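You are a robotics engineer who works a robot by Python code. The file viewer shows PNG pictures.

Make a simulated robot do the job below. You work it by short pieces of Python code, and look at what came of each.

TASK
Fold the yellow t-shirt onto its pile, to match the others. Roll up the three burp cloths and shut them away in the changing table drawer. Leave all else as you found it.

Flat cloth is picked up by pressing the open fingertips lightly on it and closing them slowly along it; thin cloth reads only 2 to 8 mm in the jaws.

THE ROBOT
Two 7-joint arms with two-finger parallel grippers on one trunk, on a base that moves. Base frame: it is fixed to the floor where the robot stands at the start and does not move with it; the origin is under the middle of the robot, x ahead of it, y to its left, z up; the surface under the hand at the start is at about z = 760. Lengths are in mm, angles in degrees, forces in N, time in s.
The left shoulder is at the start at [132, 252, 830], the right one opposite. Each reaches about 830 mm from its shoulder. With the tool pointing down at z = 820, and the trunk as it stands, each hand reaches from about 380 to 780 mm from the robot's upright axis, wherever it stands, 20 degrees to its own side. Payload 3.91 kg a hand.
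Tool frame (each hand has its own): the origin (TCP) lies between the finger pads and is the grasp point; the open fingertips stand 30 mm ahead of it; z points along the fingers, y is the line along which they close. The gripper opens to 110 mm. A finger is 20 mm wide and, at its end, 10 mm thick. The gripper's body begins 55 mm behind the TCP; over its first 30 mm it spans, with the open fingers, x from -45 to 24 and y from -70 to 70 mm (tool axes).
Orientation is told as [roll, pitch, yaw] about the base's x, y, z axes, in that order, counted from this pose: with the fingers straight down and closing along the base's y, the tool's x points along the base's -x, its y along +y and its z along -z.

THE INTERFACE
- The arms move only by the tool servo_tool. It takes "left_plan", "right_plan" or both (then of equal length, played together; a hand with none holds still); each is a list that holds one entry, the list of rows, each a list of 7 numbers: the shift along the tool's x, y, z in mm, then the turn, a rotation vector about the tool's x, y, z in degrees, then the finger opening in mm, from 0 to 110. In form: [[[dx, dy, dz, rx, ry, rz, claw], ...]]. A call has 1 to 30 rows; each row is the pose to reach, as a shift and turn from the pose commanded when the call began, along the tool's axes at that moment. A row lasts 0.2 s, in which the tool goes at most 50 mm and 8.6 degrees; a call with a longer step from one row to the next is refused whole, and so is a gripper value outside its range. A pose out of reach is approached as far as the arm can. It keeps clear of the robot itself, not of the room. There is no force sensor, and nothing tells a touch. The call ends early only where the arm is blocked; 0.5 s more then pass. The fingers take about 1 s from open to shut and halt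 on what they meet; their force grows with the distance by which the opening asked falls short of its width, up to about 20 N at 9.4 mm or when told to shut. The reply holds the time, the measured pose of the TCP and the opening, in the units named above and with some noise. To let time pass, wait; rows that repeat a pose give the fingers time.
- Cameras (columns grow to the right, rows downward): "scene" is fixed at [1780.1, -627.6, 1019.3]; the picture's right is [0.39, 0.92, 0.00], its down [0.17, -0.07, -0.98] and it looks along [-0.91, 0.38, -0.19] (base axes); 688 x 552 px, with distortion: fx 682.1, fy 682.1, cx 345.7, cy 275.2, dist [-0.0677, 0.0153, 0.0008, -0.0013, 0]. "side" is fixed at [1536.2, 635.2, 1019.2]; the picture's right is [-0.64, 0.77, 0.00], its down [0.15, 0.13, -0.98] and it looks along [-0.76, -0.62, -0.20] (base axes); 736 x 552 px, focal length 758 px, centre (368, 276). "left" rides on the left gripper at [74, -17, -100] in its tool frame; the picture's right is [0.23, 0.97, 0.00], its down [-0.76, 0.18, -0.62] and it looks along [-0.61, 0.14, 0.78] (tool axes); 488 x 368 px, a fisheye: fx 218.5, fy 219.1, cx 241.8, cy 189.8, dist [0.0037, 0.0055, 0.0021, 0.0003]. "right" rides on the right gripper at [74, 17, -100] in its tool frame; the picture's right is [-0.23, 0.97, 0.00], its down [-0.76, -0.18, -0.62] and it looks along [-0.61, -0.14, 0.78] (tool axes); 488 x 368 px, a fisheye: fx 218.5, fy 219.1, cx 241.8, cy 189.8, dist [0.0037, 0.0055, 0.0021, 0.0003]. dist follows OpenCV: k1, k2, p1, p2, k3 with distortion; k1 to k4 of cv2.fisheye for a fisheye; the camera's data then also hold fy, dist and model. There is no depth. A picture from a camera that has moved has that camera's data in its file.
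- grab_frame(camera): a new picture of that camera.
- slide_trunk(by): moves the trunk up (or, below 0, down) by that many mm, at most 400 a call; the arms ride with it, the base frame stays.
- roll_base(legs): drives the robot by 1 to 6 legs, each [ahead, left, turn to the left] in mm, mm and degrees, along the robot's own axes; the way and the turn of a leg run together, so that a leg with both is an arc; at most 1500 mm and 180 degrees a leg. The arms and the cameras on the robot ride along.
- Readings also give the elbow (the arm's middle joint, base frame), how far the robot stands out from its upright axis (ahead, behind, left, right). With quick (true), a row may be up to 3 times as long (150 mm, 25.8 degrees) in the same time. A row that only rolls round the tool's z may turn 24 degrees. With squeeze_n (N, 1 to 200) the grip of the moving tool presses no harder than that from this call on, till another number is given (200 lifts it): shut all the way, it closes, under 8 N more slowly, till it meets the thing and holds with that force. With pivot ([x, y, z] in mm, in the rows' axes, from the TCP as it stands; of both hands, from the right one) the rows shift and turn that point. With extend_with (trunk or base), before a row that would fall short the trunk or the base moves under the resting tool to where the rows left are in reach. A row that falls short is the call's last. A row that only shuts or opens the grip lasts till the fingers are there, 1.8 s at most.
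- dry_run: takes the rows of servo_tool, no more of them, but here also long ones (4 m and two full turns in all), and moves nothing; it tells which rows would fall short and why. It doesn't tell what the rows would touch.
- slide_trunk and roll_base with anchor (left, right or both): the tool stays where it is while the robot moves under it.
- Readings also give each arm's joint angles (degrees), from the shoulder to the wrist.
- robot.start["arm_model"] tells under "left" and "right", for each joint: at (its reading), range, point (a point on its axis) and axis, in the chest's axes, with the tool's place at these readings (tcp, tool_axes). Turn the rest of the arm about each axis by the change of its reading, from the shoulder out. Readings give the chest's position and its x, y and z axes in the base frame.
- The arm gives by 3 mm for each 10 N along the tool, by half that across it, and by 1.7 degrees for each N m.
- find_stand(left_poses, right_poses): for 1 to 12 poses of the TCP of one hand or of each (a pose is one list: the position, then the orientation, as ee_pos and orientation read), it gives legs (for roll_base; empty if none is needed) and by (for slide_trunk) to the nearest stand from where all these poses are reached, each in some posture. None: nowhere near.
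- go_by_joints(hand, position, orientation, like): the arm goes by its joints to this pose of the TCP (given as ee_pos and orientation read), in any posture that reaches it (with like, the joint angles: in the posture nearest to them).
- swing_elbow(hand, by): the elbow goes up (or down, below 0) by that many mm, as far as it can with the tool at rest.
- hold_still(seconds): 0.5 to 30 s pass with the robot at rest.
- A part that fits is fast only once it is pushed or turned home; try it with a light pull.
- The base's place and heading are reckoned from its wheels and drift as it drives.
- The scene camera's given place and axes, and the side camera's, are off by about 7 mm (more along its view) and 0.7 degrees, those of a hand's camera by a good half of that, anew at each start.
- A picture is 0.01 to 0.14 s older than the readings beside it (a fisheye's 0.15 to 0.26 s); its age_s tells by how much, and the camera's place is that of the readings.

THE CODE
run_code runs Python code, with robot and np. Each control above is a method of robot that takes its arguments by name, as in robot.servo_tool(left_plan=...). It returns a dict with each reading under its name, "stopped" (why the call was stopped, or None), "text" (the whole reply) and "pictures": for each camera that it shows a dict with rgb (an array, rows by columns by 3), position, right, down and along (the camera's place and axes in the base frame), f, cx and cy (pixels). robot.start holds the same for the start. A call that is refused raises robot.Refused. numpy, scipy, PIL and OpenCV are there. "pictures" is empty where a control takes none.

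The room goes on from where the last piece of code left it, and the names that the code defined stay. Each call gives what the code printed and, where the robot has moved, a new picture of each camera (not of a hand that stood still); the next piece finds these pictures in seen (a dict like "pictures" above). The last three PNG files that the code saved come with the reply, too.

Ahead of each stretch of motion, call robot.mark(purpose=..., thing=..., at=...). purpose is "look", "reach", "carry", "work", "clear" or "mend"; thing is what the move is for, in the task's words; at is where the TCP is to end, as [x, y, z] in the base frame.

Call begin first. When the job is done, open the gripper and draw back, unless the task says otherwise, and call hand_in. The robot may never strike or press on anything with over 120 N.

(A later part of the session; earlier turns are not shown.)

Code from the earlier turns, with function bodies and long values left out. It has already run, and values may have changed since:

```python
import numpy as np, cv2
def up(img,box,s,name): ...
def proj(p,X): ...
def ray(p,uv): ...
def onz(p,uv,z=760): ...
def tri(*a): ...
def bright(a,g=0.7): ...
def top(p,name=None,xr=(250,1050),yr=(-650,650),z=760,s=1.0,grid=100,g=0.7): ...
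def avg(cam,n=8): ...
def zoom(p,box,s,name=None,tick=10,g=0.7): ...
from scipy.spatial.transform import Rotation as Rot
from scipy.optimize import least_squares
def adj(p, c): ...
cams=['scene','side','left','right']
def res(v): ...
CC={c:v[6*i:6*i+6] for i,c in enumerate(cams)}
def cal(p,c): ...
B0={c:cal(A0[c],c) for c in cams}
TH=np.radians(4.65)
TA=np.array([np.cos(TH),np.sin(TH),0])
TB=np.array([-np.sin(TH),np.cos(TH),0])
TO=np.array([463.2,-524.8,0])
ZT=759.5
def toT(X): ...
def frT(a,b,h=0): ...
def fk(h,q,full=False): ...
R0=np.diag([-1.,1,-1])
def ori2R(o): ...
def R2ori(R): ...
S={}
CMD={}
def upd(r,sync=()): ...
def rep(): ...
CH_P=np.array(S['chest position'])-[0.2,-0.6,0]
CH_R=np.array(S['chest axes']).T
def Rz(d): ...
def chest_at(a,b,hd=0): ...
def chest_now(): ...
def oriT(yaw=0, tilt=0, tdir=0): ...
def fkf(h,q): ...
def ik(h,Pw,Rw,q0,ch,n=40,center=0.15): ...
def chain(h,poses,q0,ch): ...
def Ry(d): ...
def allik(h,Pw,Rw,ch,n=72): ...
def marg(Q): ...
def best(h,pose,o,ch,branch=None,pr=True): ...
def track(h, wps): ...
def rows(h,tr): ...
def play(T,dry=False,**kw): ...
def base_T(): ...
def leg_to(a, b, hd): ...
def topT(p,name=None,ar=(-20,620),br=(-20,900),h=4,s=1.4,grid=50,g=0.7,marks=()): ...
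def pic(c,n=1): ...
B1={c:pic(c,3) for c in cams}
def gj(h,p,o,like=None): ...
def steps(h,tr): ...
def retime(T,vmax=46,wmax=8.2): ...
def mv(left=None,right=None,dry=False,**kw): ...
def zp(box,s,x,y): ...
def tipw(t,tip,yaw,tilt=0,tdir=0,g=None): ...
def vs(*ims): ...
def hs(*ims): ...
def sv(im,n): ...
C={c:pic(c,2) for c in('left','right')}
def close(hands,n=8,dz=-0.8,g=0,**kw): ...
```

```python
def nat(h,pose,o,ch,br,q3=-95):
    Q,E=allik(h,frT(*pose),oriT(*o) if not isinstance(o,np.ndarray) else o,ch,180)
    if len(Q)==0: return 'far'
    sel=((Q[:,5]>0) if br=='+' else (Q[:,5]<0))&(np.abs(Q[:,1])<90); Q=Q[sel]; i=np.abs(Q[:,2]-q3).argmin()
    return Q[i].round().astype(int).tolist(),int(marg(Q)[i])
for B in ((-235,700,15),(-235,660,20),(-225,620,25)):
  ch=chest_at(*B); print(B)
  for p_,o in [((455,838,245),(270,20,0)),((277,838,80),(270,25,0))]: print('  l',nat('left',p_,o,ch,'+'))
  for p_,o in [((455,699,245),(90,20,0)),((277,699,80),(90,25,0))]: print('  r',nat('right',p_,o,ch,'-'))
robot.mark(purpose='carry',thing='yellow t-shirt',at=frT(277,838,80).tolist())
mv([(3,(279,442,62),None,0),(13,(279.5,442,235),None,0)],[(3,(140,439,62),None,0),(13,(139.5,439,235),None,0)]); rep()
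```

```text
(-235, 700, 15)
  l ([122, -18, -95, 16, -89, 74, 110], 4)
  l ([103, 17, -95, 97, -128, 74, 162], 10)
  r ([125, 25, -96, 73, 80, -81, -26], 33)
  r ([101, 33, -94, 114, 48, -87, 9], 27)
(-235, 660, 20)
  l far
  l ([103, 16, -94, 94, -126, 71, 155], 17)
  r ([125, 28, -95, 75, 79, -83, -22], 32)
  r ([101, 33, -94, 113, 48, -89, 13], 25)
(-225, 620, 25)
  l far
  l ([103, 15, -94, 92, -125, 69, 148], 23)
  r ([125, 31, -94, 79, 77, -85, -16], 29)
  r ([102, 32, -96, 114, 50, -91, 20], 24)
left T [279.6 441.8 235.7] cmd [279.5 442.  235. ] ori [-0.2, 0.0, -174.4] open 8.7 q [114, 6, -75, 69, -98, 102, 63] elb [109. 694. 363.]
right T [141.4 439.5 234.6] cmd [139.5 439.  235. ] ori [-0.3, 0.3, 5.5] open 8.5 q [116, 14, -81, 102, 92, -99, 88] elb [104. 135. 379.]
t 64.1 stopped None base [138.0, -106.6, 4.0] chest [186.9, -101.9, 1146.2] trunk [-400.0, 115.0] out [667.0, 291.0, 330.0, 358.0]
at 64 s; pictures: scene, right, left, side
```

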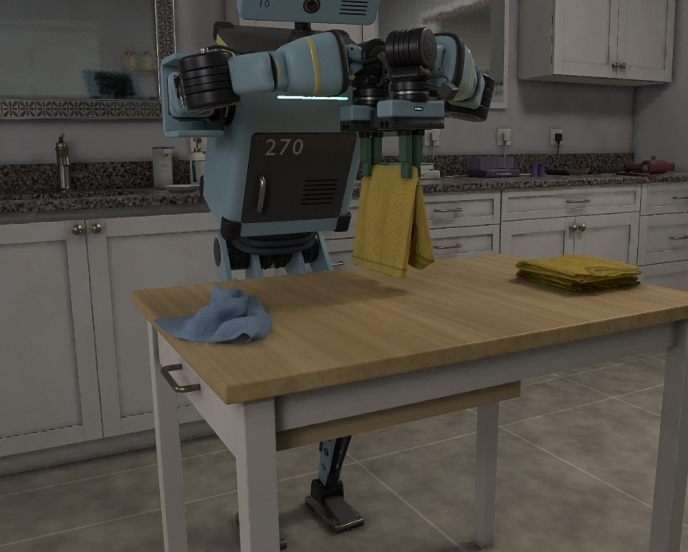

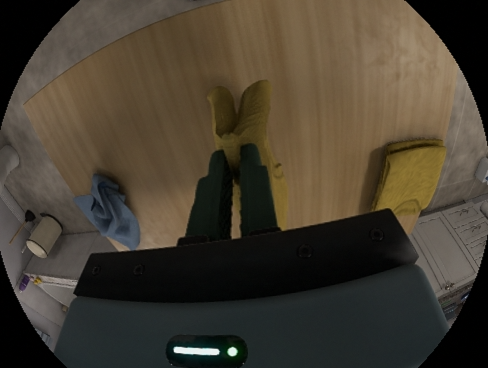

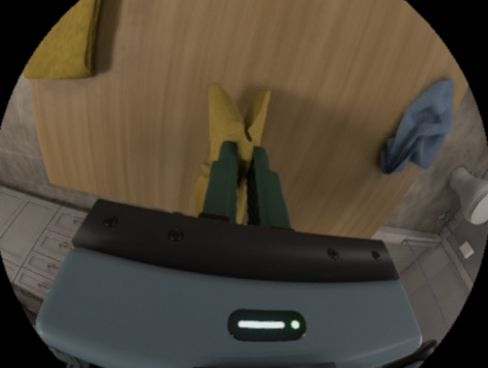

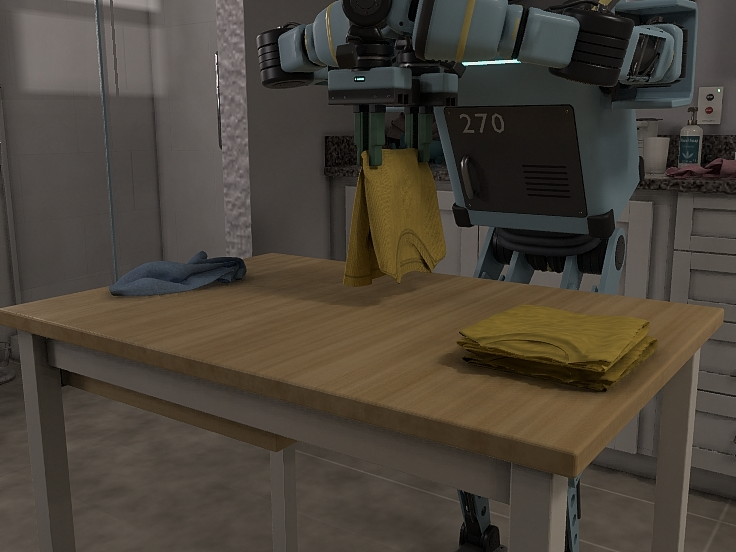

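```python
def leg_to(a,b,hd):
    x,y,h0=S['robot x, y, heading']; d=Rz(-h0)@(frT(a,b)-[x,y,0]); t=(hd+4.65-h0+180)%360-180
    k=1 if abs(t)<1e-3 else np.radians(t/2)/np.sin(np.radians(t/2)); d=k*(Rz(-t/2)@d)
    return [float(d[0]),float(d[1]),float(t)]
c0=np.array([209.5,440.5]); Lw=[];Rw=[]
for t,f in [(3,.2),(6,.5),(9,.8),(12,1)]:
    an=np.radians(1+73*f); u=np.array([np.cos(an),np.sin(an)]); h=235+45*f; c=c0+[10*f,-20*f]
    Lw.append((t,(*(c+70*u),h),(181+73*f,),0)); Rw.append((t,(*(c-70*u),h),(1+73*f,),0))
r=mv(Lw,Rw,dry=True)
if 'every row' in r['text']:
    robot.mark(purpose='carry',thing='yellow t-shirt',at=frT(277,838,80).tolist())
    mv(Lw,Rw); rep()
    lg=leg_to(-205,670,16); print(lg)
    r=upd(robot.roll_base(legs=[lg]),('left','right')); rep(); print(base_T())
```

```text
left rows 12 max step 8.8 mm 7.6 deg
right rows 12 max step 12.7 mm 7.6 deg
every row is in reach
left T [239.6 489.  279.3] cmd [238.8 487.8 280. ] ori [-0.1, -0.1, -101.4] open 8.2 q [122, 17, -83, 85, -85, 100, 143] elb [104. 762. 419.]
right T [202.5 354.  280.7] cmd [200.2 353.2 280. ] ori [0.3, 0.1, 78.7] open 8.4 q [121, 25, -80, 97, 96, -101, -1] elb [ 87.  74. 411.]
t 69.2 stopped None base [138.0, -106.6, 4.0] chest [185.8, -102.6, 1146.8] trunk [-400.0, 115.0] out [587.0, 290.0, 388.0, 431.0]
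[115.15966074739892, 214.151435169994, 16.650000000000006]
left T [291.7 807.5 279.9] cmd [291.7 807.5 279.9] ori [-0.1, -0.1, -87.5] open 8.2 q [122, 17, -83, 85, -85, 100, 143] elb [  94. 1044.  413.]
right T [285.8 669.7 279.2] cmd [285.8 669.7 279.2] ori [0.2, 0.1, 92.5] open 8.2 q [121, 25, -80, 97, 96, -101, -1] elb [235. 372. 409.]
t 75.8 stopped stopped in leg 1: the robot was blocked (the scanner: something stands in the base's way); the commanded pose is now the measured one base [203.9, 96.5, 17.7] chest [244.5, 111.6, 1147.3] trunk [-402.0, 112.0] out [587.0, 290.0, 388.0, 431.0]
[-208.1  640.3   13. ]
at 76 s; pictures: scene, right, left, side
```

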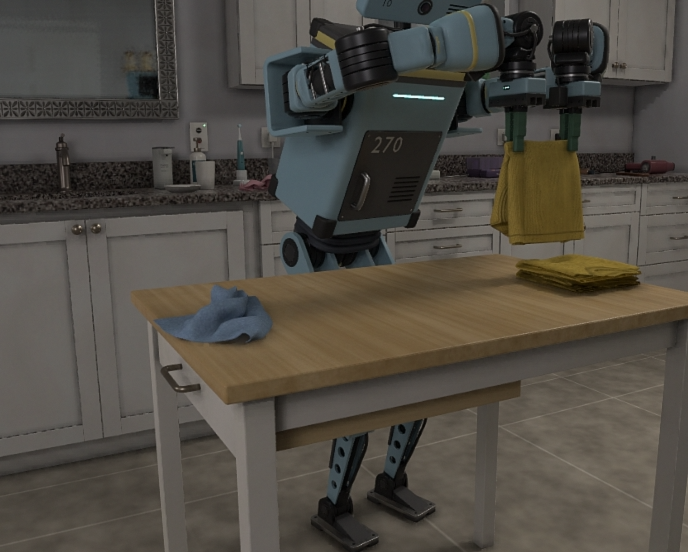

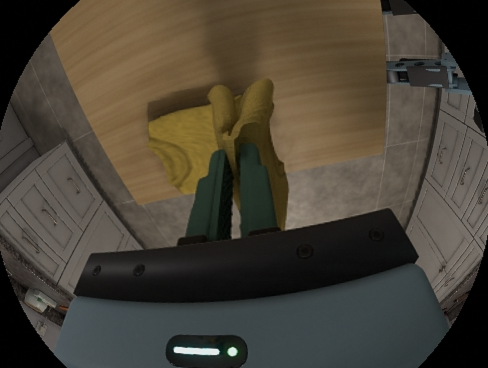

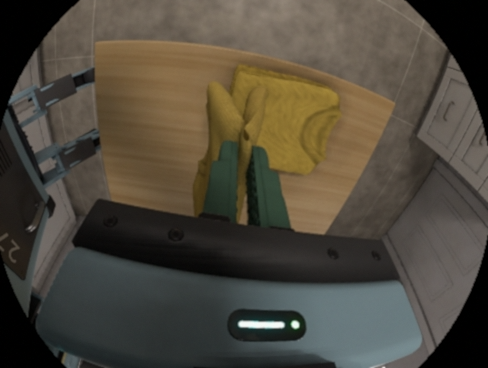

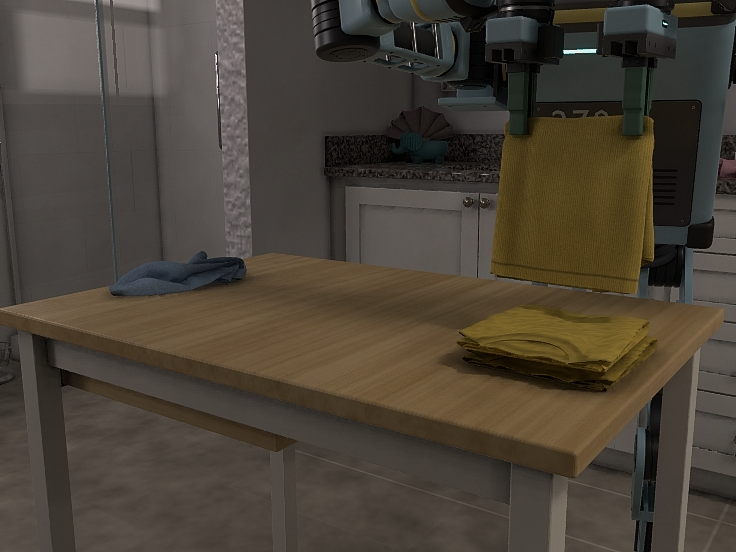

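```python
C={c:pic(c,2) for c in cams}
kw=dict(ar=(-1300,1900),br=(-1500,2600),h=-ZT,s=0.2,grid=200)
sv(hs(topT(C['left'],**kw),topT(C['right'],**kw)),'a.png')
sv(hs(topT(C['scene'],**kw),topT(B0['left'],**kw)),'b.png')
sv(hs(topT(B1['right'],**kw),topT(B1['left'],**kw)),'c.png')
```

```text
at 76 s; pictures: a.png, b.png, c.png
```

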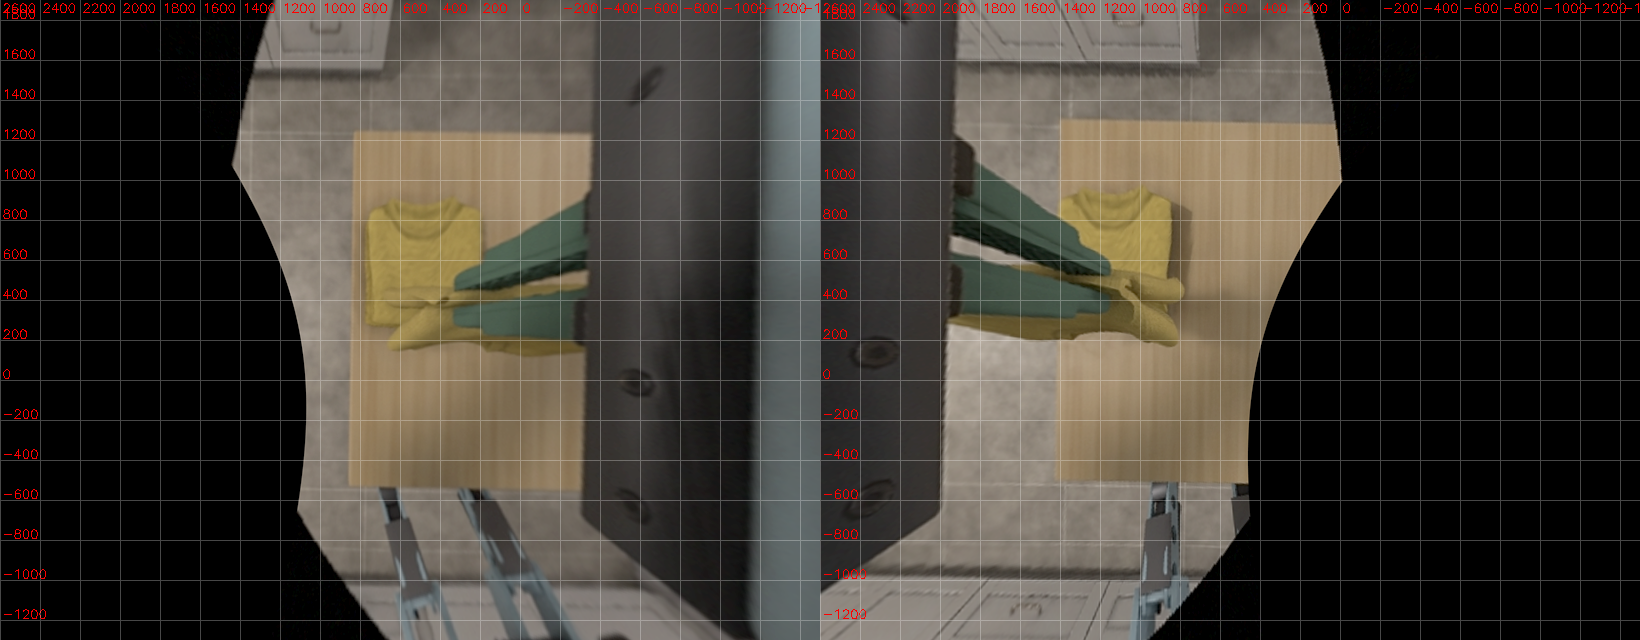

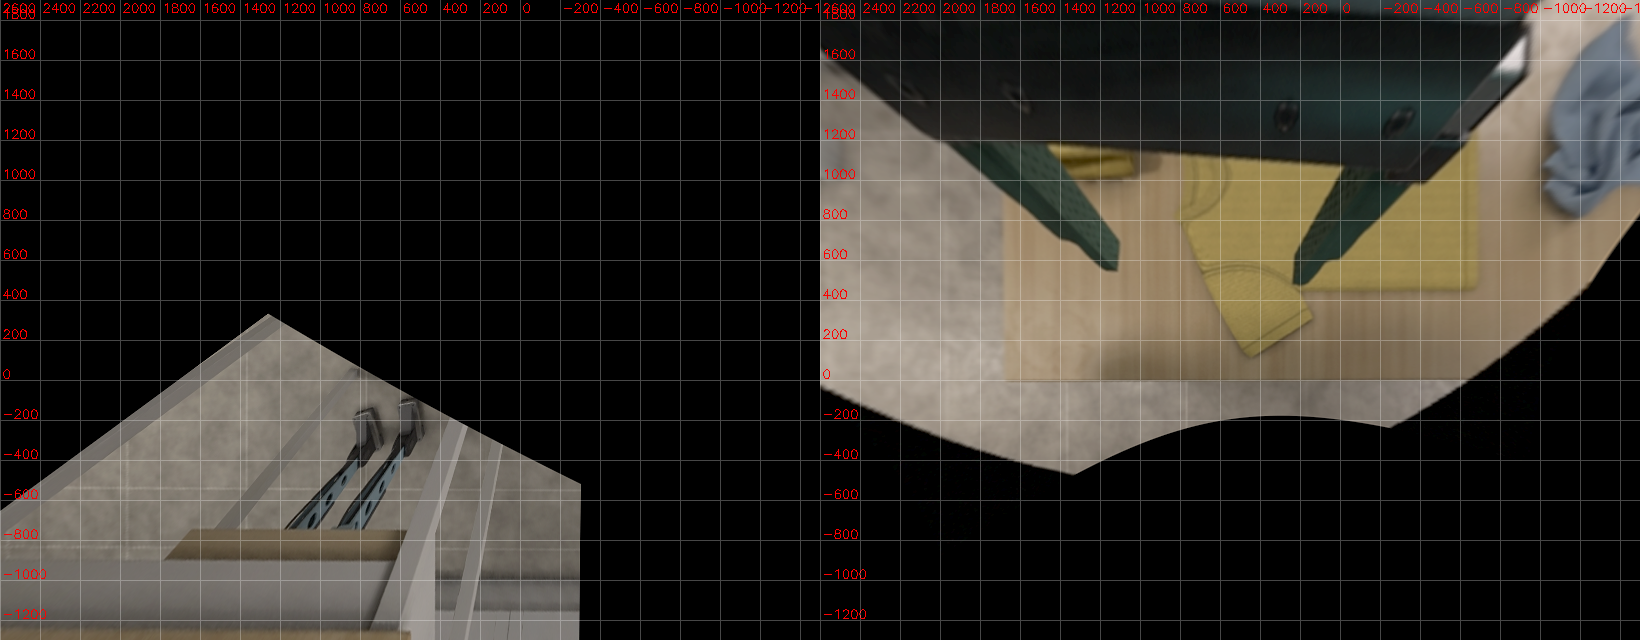

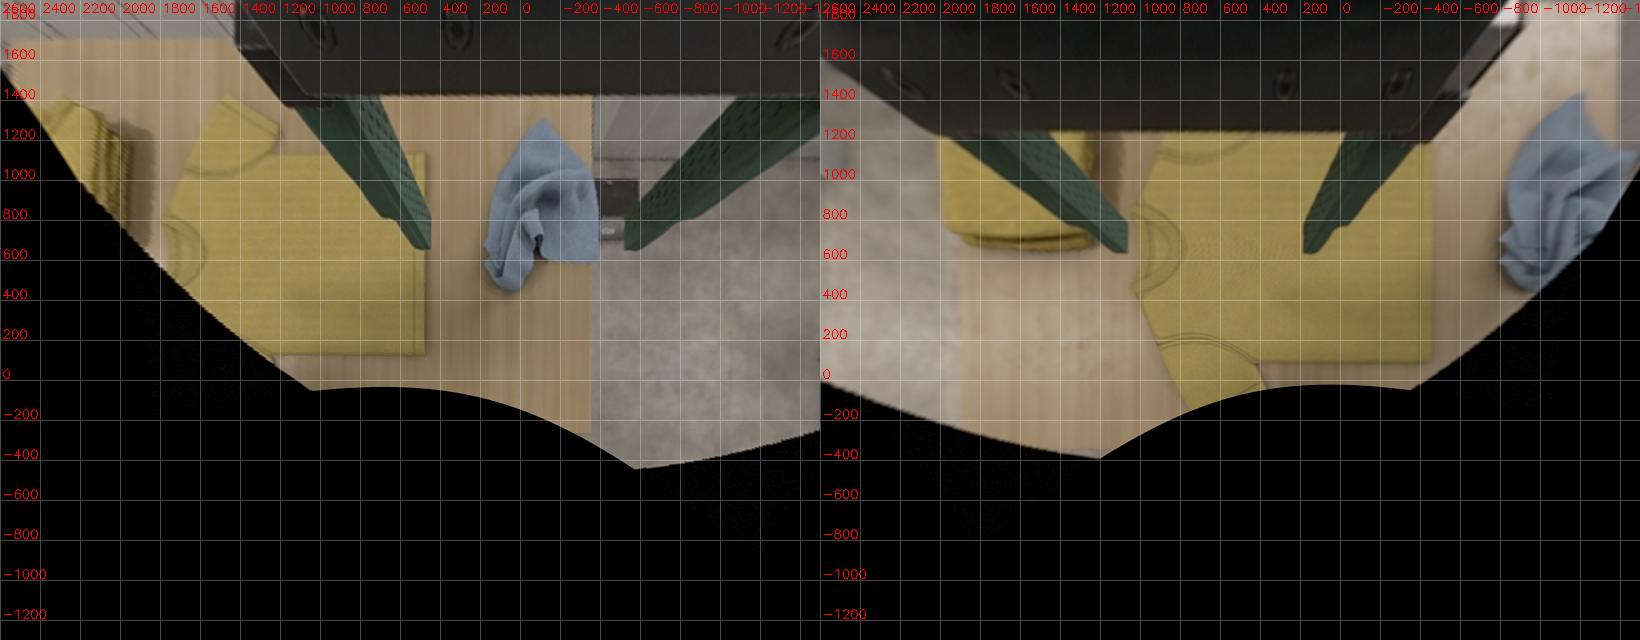

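```python
for B in ((300,1200,-90),(360,1200,-100),(430,1200,-110),(500,1200,-120),(250,1200,-80)):
  ch=chest_at(*B); print(B)
  for p_,o in [((490,699,245),(90,10,0)),((380,699,150),(90,15,0)),((277,699,80),(90,25,0))]: print('  l',nat('left',p_,o,ch,'+',-90))
  for p_,o in [((490,838,245),(-90,10,0)),((380,838,150),(-90,15,0)),((277,838,80),(-90,25,0))]: print('  r',nat('right',p_,o,ch,'-',-90))
```

```text
(300, 1200, -90)
  l ([125, 36, -91, 102, -87, 102, 65], 13)
  l ([111, 17, -90, 91, -100, 103, 74], 12)
  l ([101, -8, -90, 63, -113, 108, 71], 6)
  r ([127, -13, -90, 86, 98, -79, 98], 10)
  r ([109, 9, -90, 111, 79, -77, 102], 32)
  r ([94, 33, -90, 124, 67, -65, 90], 20)
(360, 1200, -100)
  l ([123, 42, -89, 109, -86, 104, 77], 11)
  l ([111, 21, -90, 95, -97, 103, 83], 12)
  l ([101, -4, -89, 64, -110, 109, 77], 5)
  r ([128, -13, -90, 89, 101, -78, 92], 9)
  r ([108, 9, -90, 110, 81, -77, 92], 31)
  r ([95, 32, -89, 119, 74, -65, 76], 25)
(430, 1200, -110)
  l ([125, 45, -91, 113, -83, 103, 87], 12)
  l ([111, 24, -90, 95, -95, 103, 91], 11)
  l ([103, -2, -91, 60, -105, 108, 82], 7)
  r ([129, -12, -90, 93, 103, -77, 84], 11)
  r ([109, 9, -90, 109, 85, -76, 79], 32)
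  r ([98, 30, -91, 112, 84, -65, 59], 32)
(500, 1200, -120)
  l ([125, 49, -90, 114, -82, 103, 96], 11)
  l ([112, 27, -90, 94, -93, 103, 97], 12)
  l ([104, 0, -91, 54, -102, 107, 85], 8)
  r ([128, -11, -90, 93, 104, -78, 73], 12)
  r ([109, 9, -90, 104, 89, -77, 64], 31)
  r ([99, 26, -89, 101, 91, -69, 42], 43)
(250, 1200, -80)
  l ([124, 28, -91, 92, -89, 101, 54], 14)
  l ([111, 10, -90, 84, -102, 102, 64], 13)
  l ([101, -14, -91, 59, -117, 107, 62], 8)
  r ([126, -10, -89, 84, 96, -80, 104], 13)
  r ([108, 12, -90, 111, 77, -78, 110], 32)
  r ([94, 36, -91, 127, 61, -65, 103], 16)
at 76 s; pictures: none, as the robot has not moved
```

```python
def legs_via(pts):
    a0,b0,h0=base_T(); out=[]
    for a,b,hd in pts:
        t=(hd-h0+180)%360-180; d=Rz(-h0)@np.array([a-a0,b-b0,0]); k=1 if abs(t)<1e-3 else np.radians(t/2)/np.sin(np.radians(t/2)); d=k*(Rz(-t/2)@d)
        out.append([round(float(d[0]),1),round(float(d[1]),1),round(float(t),2)]); a0,b0,h0=a,b,hd
    return out
def drive(pts,**kw):
    lg=legs_via(pts); print(lg); r=upd(robot.roll_base(legs=lg,**kw),('left','right')); rep(); print('base T',base_T()); return r
robot.mark(purpose='carry',thing='yellow t-shirt',at=frT(277,838,80).tolist())
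r=drive([(-385,760,3),(370,1210,-100)])
```

```text
[[-158.7, 143.4, -10.05], [187.5, 991.9, -103.0]]
left T [359.3 687.5 279.1] cmd [359.3 687.5 279.1] ori [-0.1, -0.1, 162.6] open 8.1 q [122, 17, -83, 85, -85, 100, 143] elb [645. 793. 417.]
right T [230.7 738.6 279.8] cmd [230.7 738.6 279.8] ori [0.2, 0.0, -17.3] open 8.1 q [121, 25, -80, 97, 96, -101, -1] elb [-35. 886. 410.]
t 86.2 stopped None base [732.9, 717.2, -92.4] chest [732.8, 671.6, 1148.8] trunk [-402.0, 112.0] out [587.0, 290.0, 389.0, 430.0]
base T [ 369.5 1216.   -97.1]
at 86 s; pictures: scene, right, left, side
```

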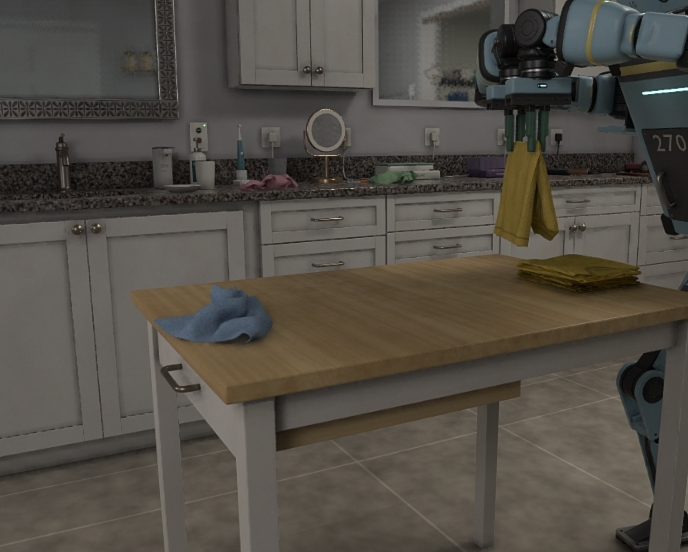

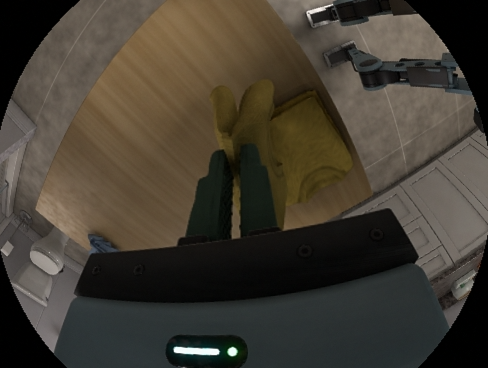

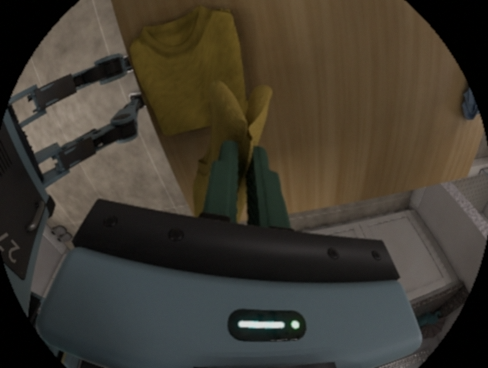

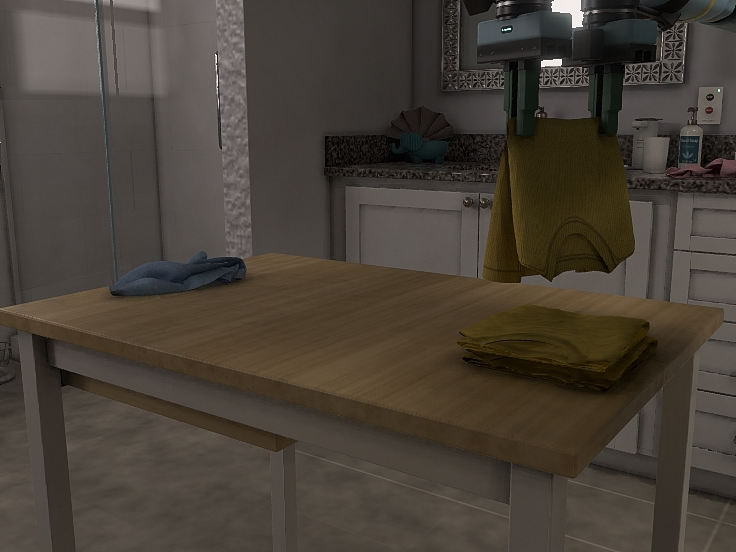

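```python
TO0=TO.copy(); TH0=TH
def set_table(o,th):
    global TO,TH,TA,TB
    TO=np.array([o[0],o[1],0.]); TH=th; TA=np.array([np.cos(TH),np.sin(TH),0]); TB=np.array([-np.sin(TH),np.cos(TH),0])
def cal(p,c):
    q=adj(p,CC[c])
    if c in('scene','side'):
        R=Rz(np.degrees(TH-TH0)); q['position']=TO+R@(q['position']-TO0)
        for k in('right','down','along'): q[k]=R@q[k]
    return q
def oriT(yaw=0,tilt=0,tdir=0):
    d=np.radians(tdir)+TH; ax=np.cross([0,0,-1],[np.cos(d),np.sin(d),0])
    return Rot.from_rotvec(ax*np.radians(tilt)).as_matrix()@Rz(yaw+np.degrees(TH))@R0
def base_T():
    x,y,hd=S['robot x, y, heading']; return np.r_[toT([x,y])[:2],(hd-np.degrees(TH)+180)%360-180]
def chest_at(a,b,hd=0):
    o=frT(a,b); o[2]=0; R=Rz(np.degrees(TH)+hd); return o+R@CH_P, R@CH_R
RAWC={c:avg(c,4) for c in('scene','side')}
C={c:pic(c,2) for c in('left','right')}
kw=dict(ar=(-40,640),br=(500,920),h=0,s=1.6)
sv(hs(topT(C['left'],**kw),topT(C['right'],**kw)),'a.png')
kw=dict(ar=(230,500),br=(640,900),h=33,s=3)
sv(hs(topT(C['left'],**kw),topT(C['right'],**kw)),'b.png')
```

```text
at 87 s; pictures: a.png, b.png
```

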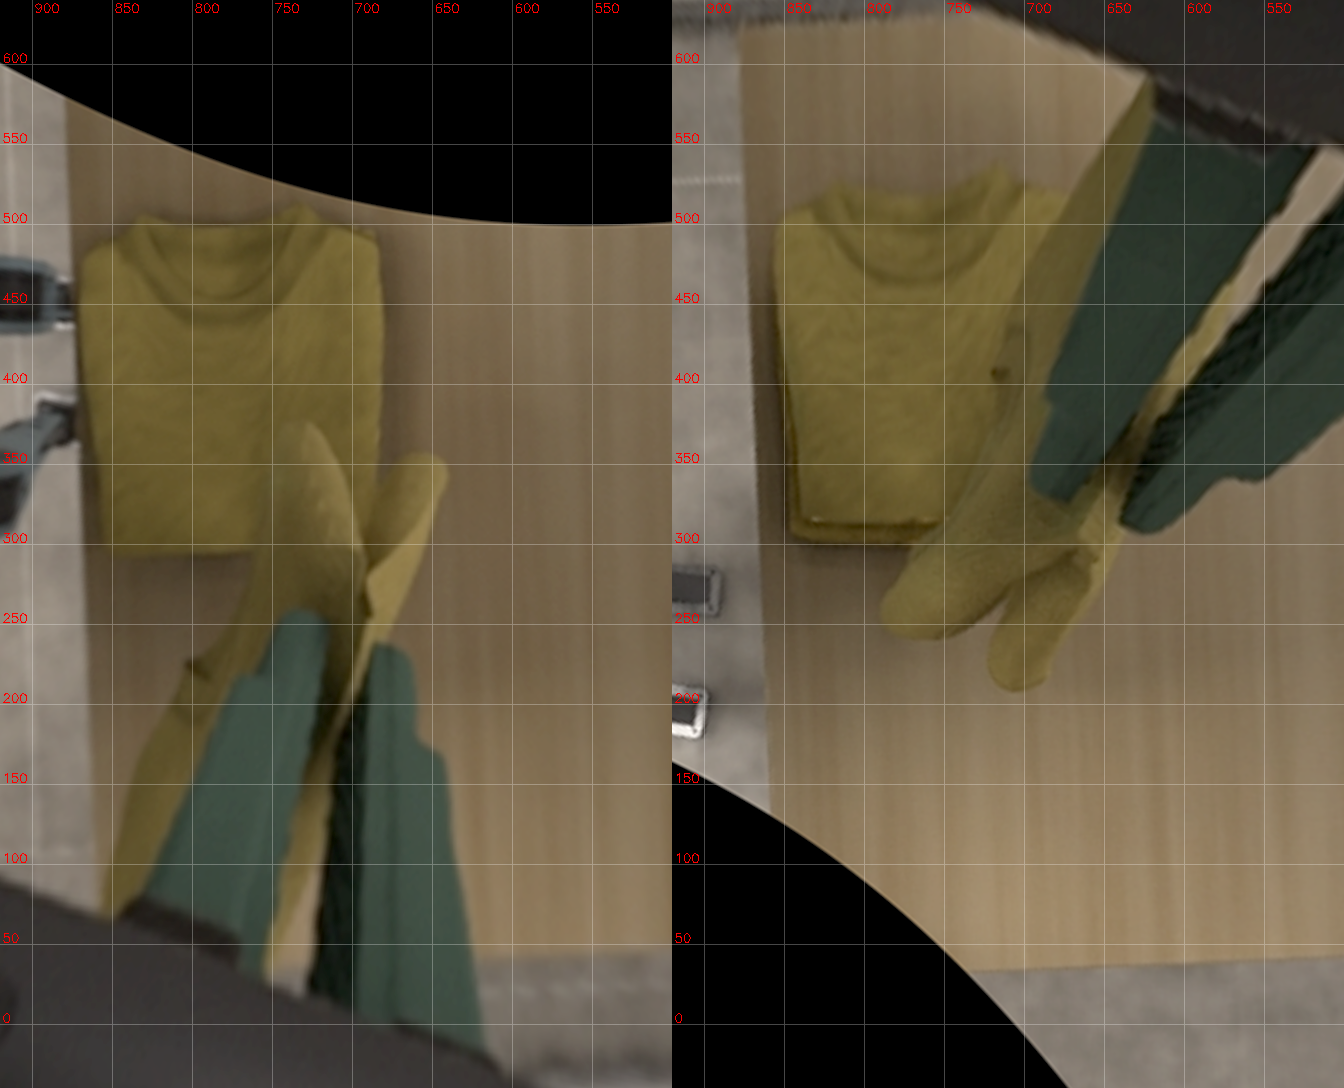

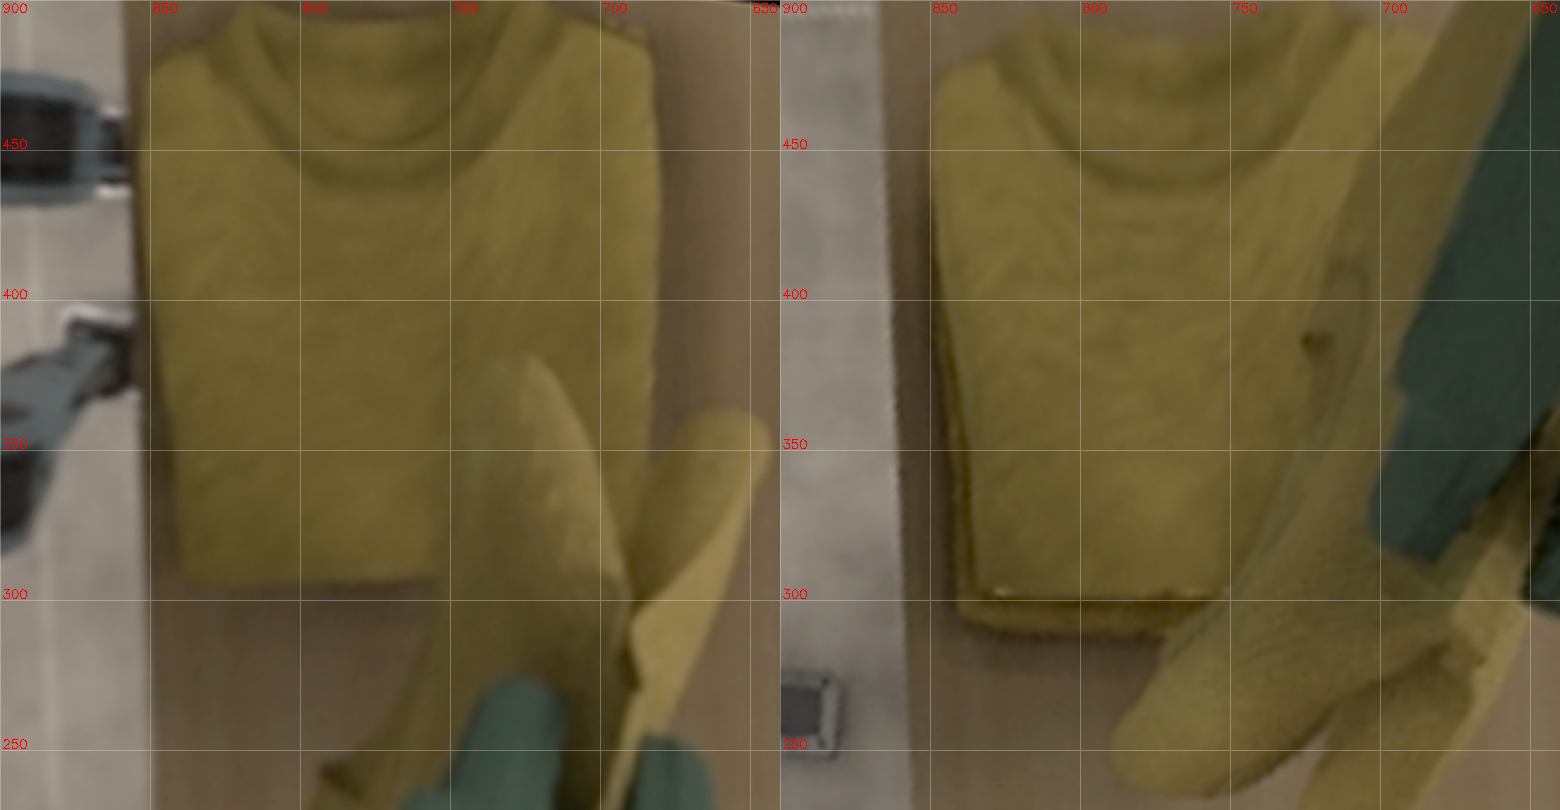

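```python
from scipy.ndimage import map_coordinates, gaussian_filter1d
LA,LB=603.,877.
def edge_pts(p,rng=60,maxd=750):
    out=[]; img=p['rgb'].astype(float); d=np.arange(-rng,rng+.1,1.)
    for e,(o,t,n,L) in enumerate([((0,0),(0,1),(-1,0),LB),((LA,0),(0,1),(1,0),LB),((0,0),(1,0),(0,-1),LA),((0,LB),(1,0),(0,1),LA)]):
        for u in np.arange(15,L-10,12):
            q=np.array(o)+u*np.array(t)+d[:,None]*np.array(n); X=TO+q[:,:1]*TA+q[:,1:]*TB+[0,0,ZT]
            if np.linalg.norm(X[rng]-p['position'])>maxd: continue
            if (toT(p['position'])[:2]-q[rng])@np.array(n)>0: continue   # side face visible
            uv=proj(p,X)
            ok=(uv[:,0]>2)&(uv[:,0]<485)&(uv[:,1]>2)&(uv[:,1]<365)
            c=np.stack([map_coordinates(img[...,k],[uv[:,1],uv[:,0]],order=1) for k in range(3)],1)
            sat=(c[:,0]-c[:,2])/(c[:,0]+1); g=-gaussian_filter1d(sat,2,order=1); g[~ok]=0; i=g[10:-10].argmax()+10
            if not ok[i-10:i+10].all(): continue
            ci=c[i-10:i-4].mean(0); co=c[i+4:i+10].mean(0)
            si=(ci[0]-ci[2])/(ci[0]+1); so=(co[0]-co[2])/(co[0]+1)
            if 0.26<si<0.58 and ci[0]>1.15*ci[1] and 0<so<0.2 and co[0]>45 and co[0]>=co[1]-1: out.append((e,X[i][:2]))
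    return out
def register(ps,rng=60,apply=True):
    for it,rg in enumerate((rng,20)):
        E=[x for p in ps for x in edge_pts(p,rg)]
        def res(v):
            a=np.array([np.cos(v[2]),np.sin(v[2])]); b=np.array([-a[1],a[0]])
            return np.array([[(X-v[:2])@a,(X-v[:2])@a-LA,(X-v[:2])@b,(X-v[:2])@b-LB][e] for e,X in E]+list((v[:2]-TO[:2])*0.01))
        s_=least_squares(res,[TO[0],TO[1],TH],loss='cauchy',f_scale=3,x_scale=[1,1,.002]); r_=res(s_.x)[:-2]; ee=np.array([e for e,_ in E])
        if apply: set_table(s_.x[:2],s_.x[2])
    print('table',s_.x[:2],round(np.degrees(s_.x[2]),2),{k:(int((ee==k).sum()),round(float(np.median(r_[ee==k])),1)) for k in range(4) if (ee==k).any()})
register([C['left'],C['right']]); print(base_T()); rep()
kw=dict(ar=(230,500),br=(640,900),h=33,s=3)
sv(hs(topT(C['left'],**kw),topT(C['right'],**kw)),'b.png')
for h in('left','right'):
    e=np.array(S[h+'_ee_pos']); R=ori2R(S[h+'_orientation']); print(h,[proj(cal(RAWC[c],c),e+30*R[:,2]).round(1) for c in('scene','side')])
```

```text
table [ 528.  -542.2] 7.07 {0: (51, -0.0), 1: (8, 0.3), 3: (16, -0.3)}
[ 358.4 1224.6  -99.5]
left T [325.9 697.  279.1] cmd [325.9 697.  279.1] ori [-0.1, -0.1, 162.6] open 8.1 q [122, 17, -83, 85, -85, 100, 143] elb [615. 790. 417.]
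right T [199.6 753.5 279.8] cmd [199.6 753.5 279.8] ori [0.2, 0.0, -17.3] open 8.1 q [121, 25, -80, 97, 96, -101, -1] elb [-60. 912. 410.]
t 86.2 stopped None base [732.9, 717.2, -92.4] chest [732.8, 671.6, 1148.8] trunk [-402.0, 112.0] out [587.0, 290.0, 389.0, 430.0]
left [array([536.7, 150.9]), array([521.3, 134.6])]
right [array([514.8, 150.3]), array([604.7, 133.1])]
at 87 s; pictures: b.png
```

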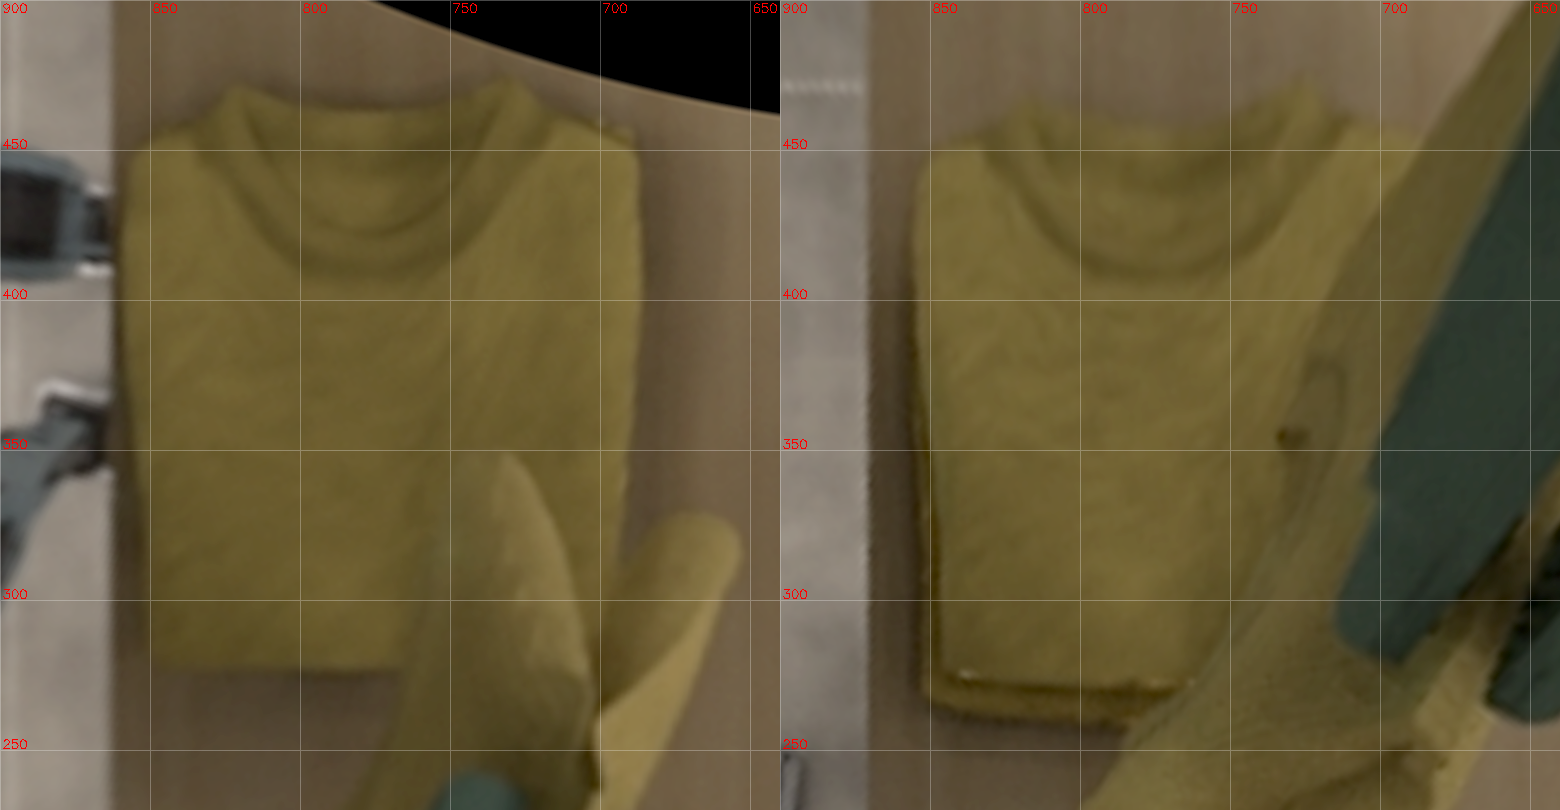

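```python
def pair(t,c,yaw,tilt,half=69.7,g=0):
    # c: midpoint of the fingertips; yaw: table yaw of the right hand; the left hand lies along that direction
    an=np.radians(yaw); u=np.array([np.cos(an),np.sin(an),0]); c=np.array(c,float)
    return tipw(t,c+half*u,yaw+180,tilt,yaw+90,g),tipw(t,c-half*u,yaw,tilt,yaw+90,g)
Pa=[pair(4,(320,738,246),-42,2),pair(8,(400,755,240),-63,6),pair(12,(475,768,230),-82,11),pair(16,(515,772,212),-89.5,15)]
Pb=[pair(20,(462,772,197),-89.5,15),pair(25,(400,772,149),-89.5,17),pair(30,(345,772,98),-89.5,20),pair(35,(297,772,56),-89.5,25)]
r=mv([p[0] for p in Pa+Pb],[p[1] for p in Pa+Pb],dry=True)
if 'every row' in r['text']:
    robot.mark(purpose='carry',thing='yellow t-shirt',at=frT(*Pb[-1][0][1]).tolist())
    mv([p[0] for p in Pa],[p[1] for p in Pa]); rep()
```

```text
left rows 35 max step 17.8 mm 5.5 deg
right rows 35 max step 27.2 mm 5.5 deg
every row is in reach
left T [506.5 702.2 240.8] cmd [507.8 702.2 241. ] ori [-15.0, -0.2, 97.6] open 8.3 q [130, 39, -98, 103, -85, 102, 72] elb [740. 827. 432.]
right T [505.6 843.2 241.6] cmd [506.6 841.6 241. ] ori [15.2, 0.0, -82.4] open 8.1 q [118, -13, -84, 86, 91, -81, 90] elb [151. 873. 392.]
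t 90.5 stopped None base [732.7, 717.3, -92.3] chest [732.8, 671.9, 1146.3] trunk [-402.0, 112.0] out [595.0, 291.0, 508.0, 318.0]
at 90 s; pictures: scene, right, left, side
```

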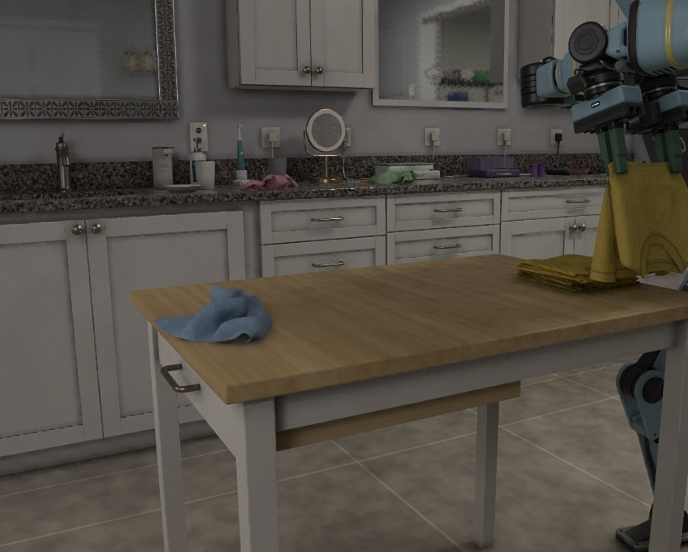

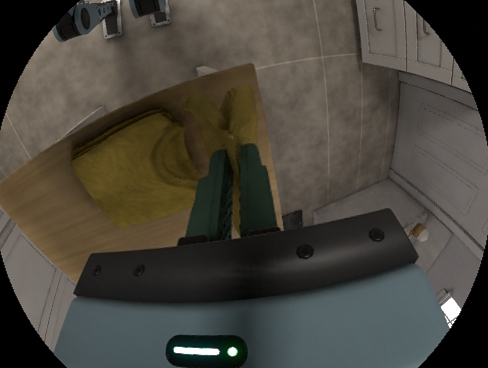

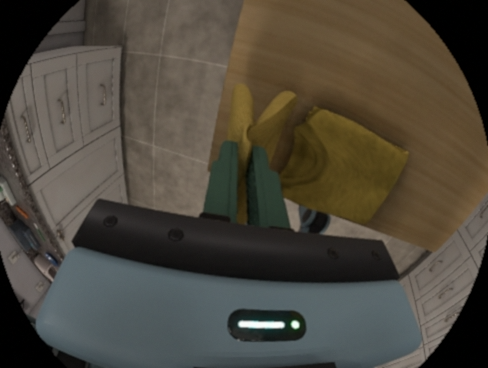

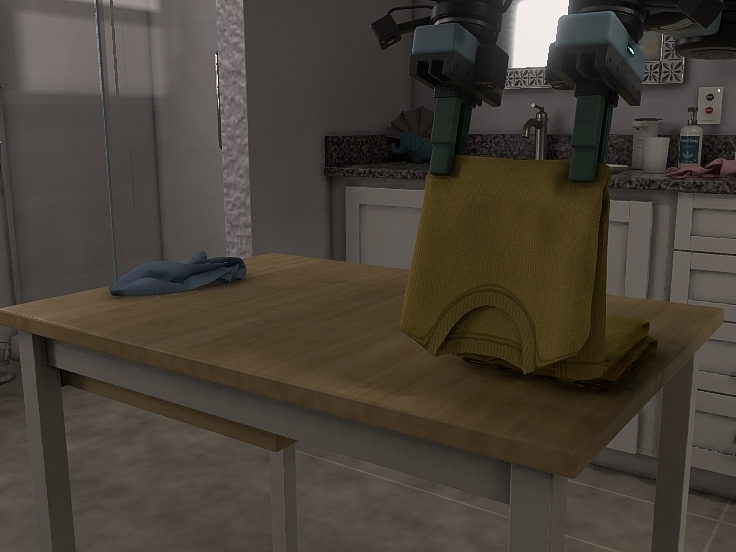

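```python
C={c:cal(seen[c],c) for c in cams}
X,e=tri((C['scene'],(593,279)),(C['left'],(293,93))); print(toT(X),e)
Pb=[pair(5,(468,772,192),-89.5,15),pair(10,(410,772,154),-89.5,17)]
robot.mark(purpose='carry',thing='yellow t-shirt',at=frT(285,702,83).tolist())
mv([p[0] for p in Pb],[p[1] for p in Pb]); rep()
```

```text
[491.5 679.4  34.1] [1.1, 1.1]
left T [400.5 701.6 183.4] cmd [401.8 702.2 182.7] ori [-16.7, 0.2, 97.8] open 8.3 q [122, 21, -100, 92, -88, 98, 79] elb [637. 791. 403.]
right T [399.5 842.2 181.8] cmd [400.6 841.6 182.7] ori [16.6, -0.1, -82.4] open 8.1 q [112, 7, -88, 106, 86, -76, 89] elb [ 37. 876. 350.]
t 92.8 stopped None base [732.7, 717.3, -92.3] chest [733.0, 672.1, 1147.0] trunk [-402.0, 112.0] out [611.0, 290.0, 412.0, 323.0]
at 93 s; pictures: scene, right, left, side
```

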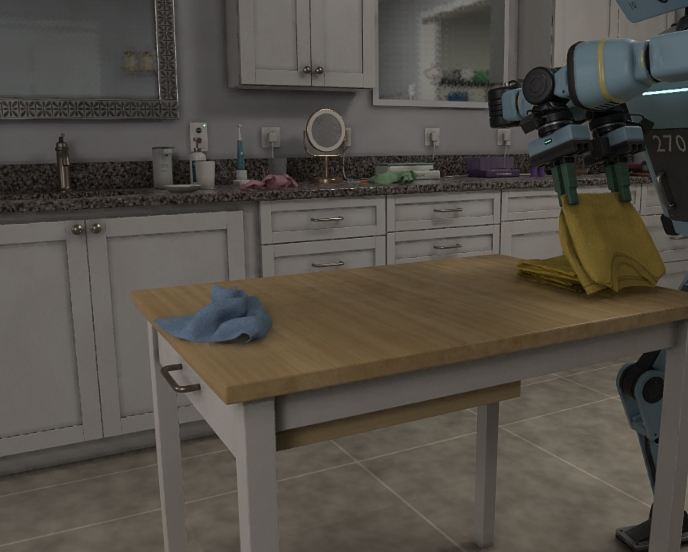

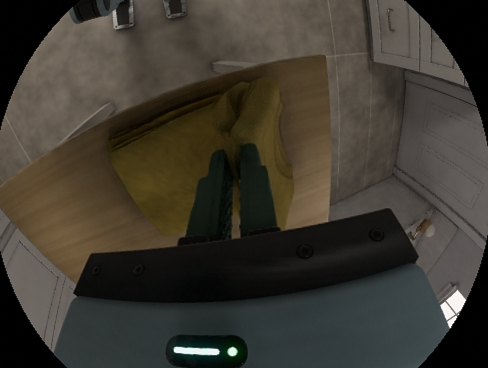

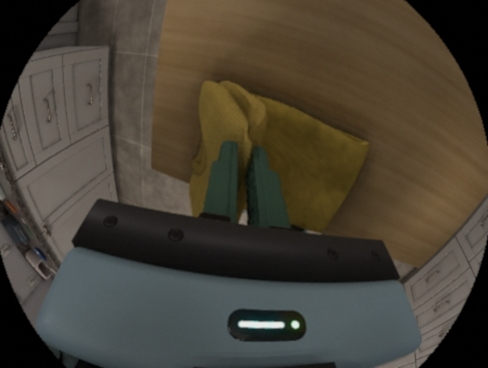

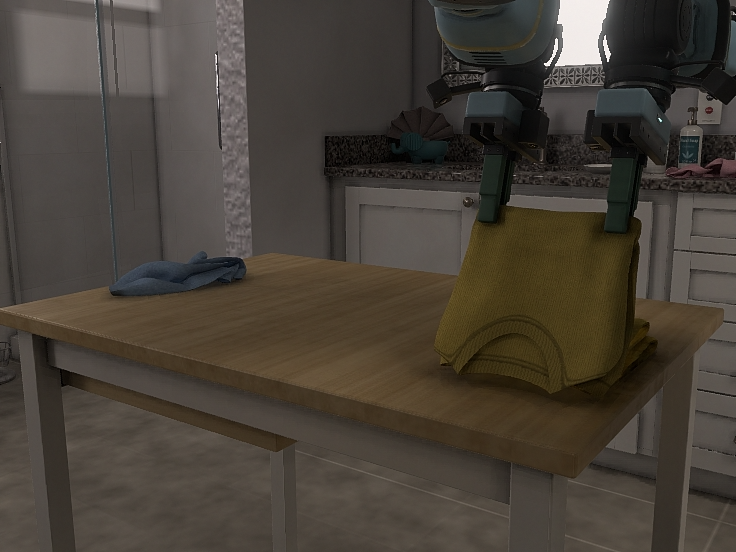

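```python
Pb=[pair(6,(348,772,102),-89.5,21),pair(13,(298,772,56),-89.5,27)]
mv([p[0] for p in Pb],[p[1] for p in Pb]); rep()
C={c:pic(c,2) for c in cams}
sv(vs(zoom(C['scene'],(490,215,688,315),6,tick=0,g=.55),zoom(C['side'],(430,260,690,410),5,tick=0,g=.55)),'a.png')
kw=dict(ar=(230,520),br=(640,900),h=48,s=2.6,g=.55)
sv(hs(topT(C['left'],**kw),topT(C['right'],**kw)),'b.png')
```

```text
left T [285.2 703.2  82.9] cmd [285.  702.2  82.7] ori [-27.2, 0.2, 97.3] open 8.2 q [111, -8, -107, 56, -93, 100, 74] elb [472. 814. 338.]
right T [282.6 841.4  82.5] cmd [283.8 841.6  82.7] ori [26.7, 0.0, -82.5] open 8.3 q [98, 32, -92, 115, 78, -60, 73] elb [-92. 947. 281.]
t 95.9 stopped None base [732.8, 717.3, -92.3] chest [733.2, 672.2, 1147.1] trunk [-402.0, 112.0] out [633.0, 290.0, 314.0, 462.0]
at 96 s; pictures: scene, right, left, side, a.png, b.png
```

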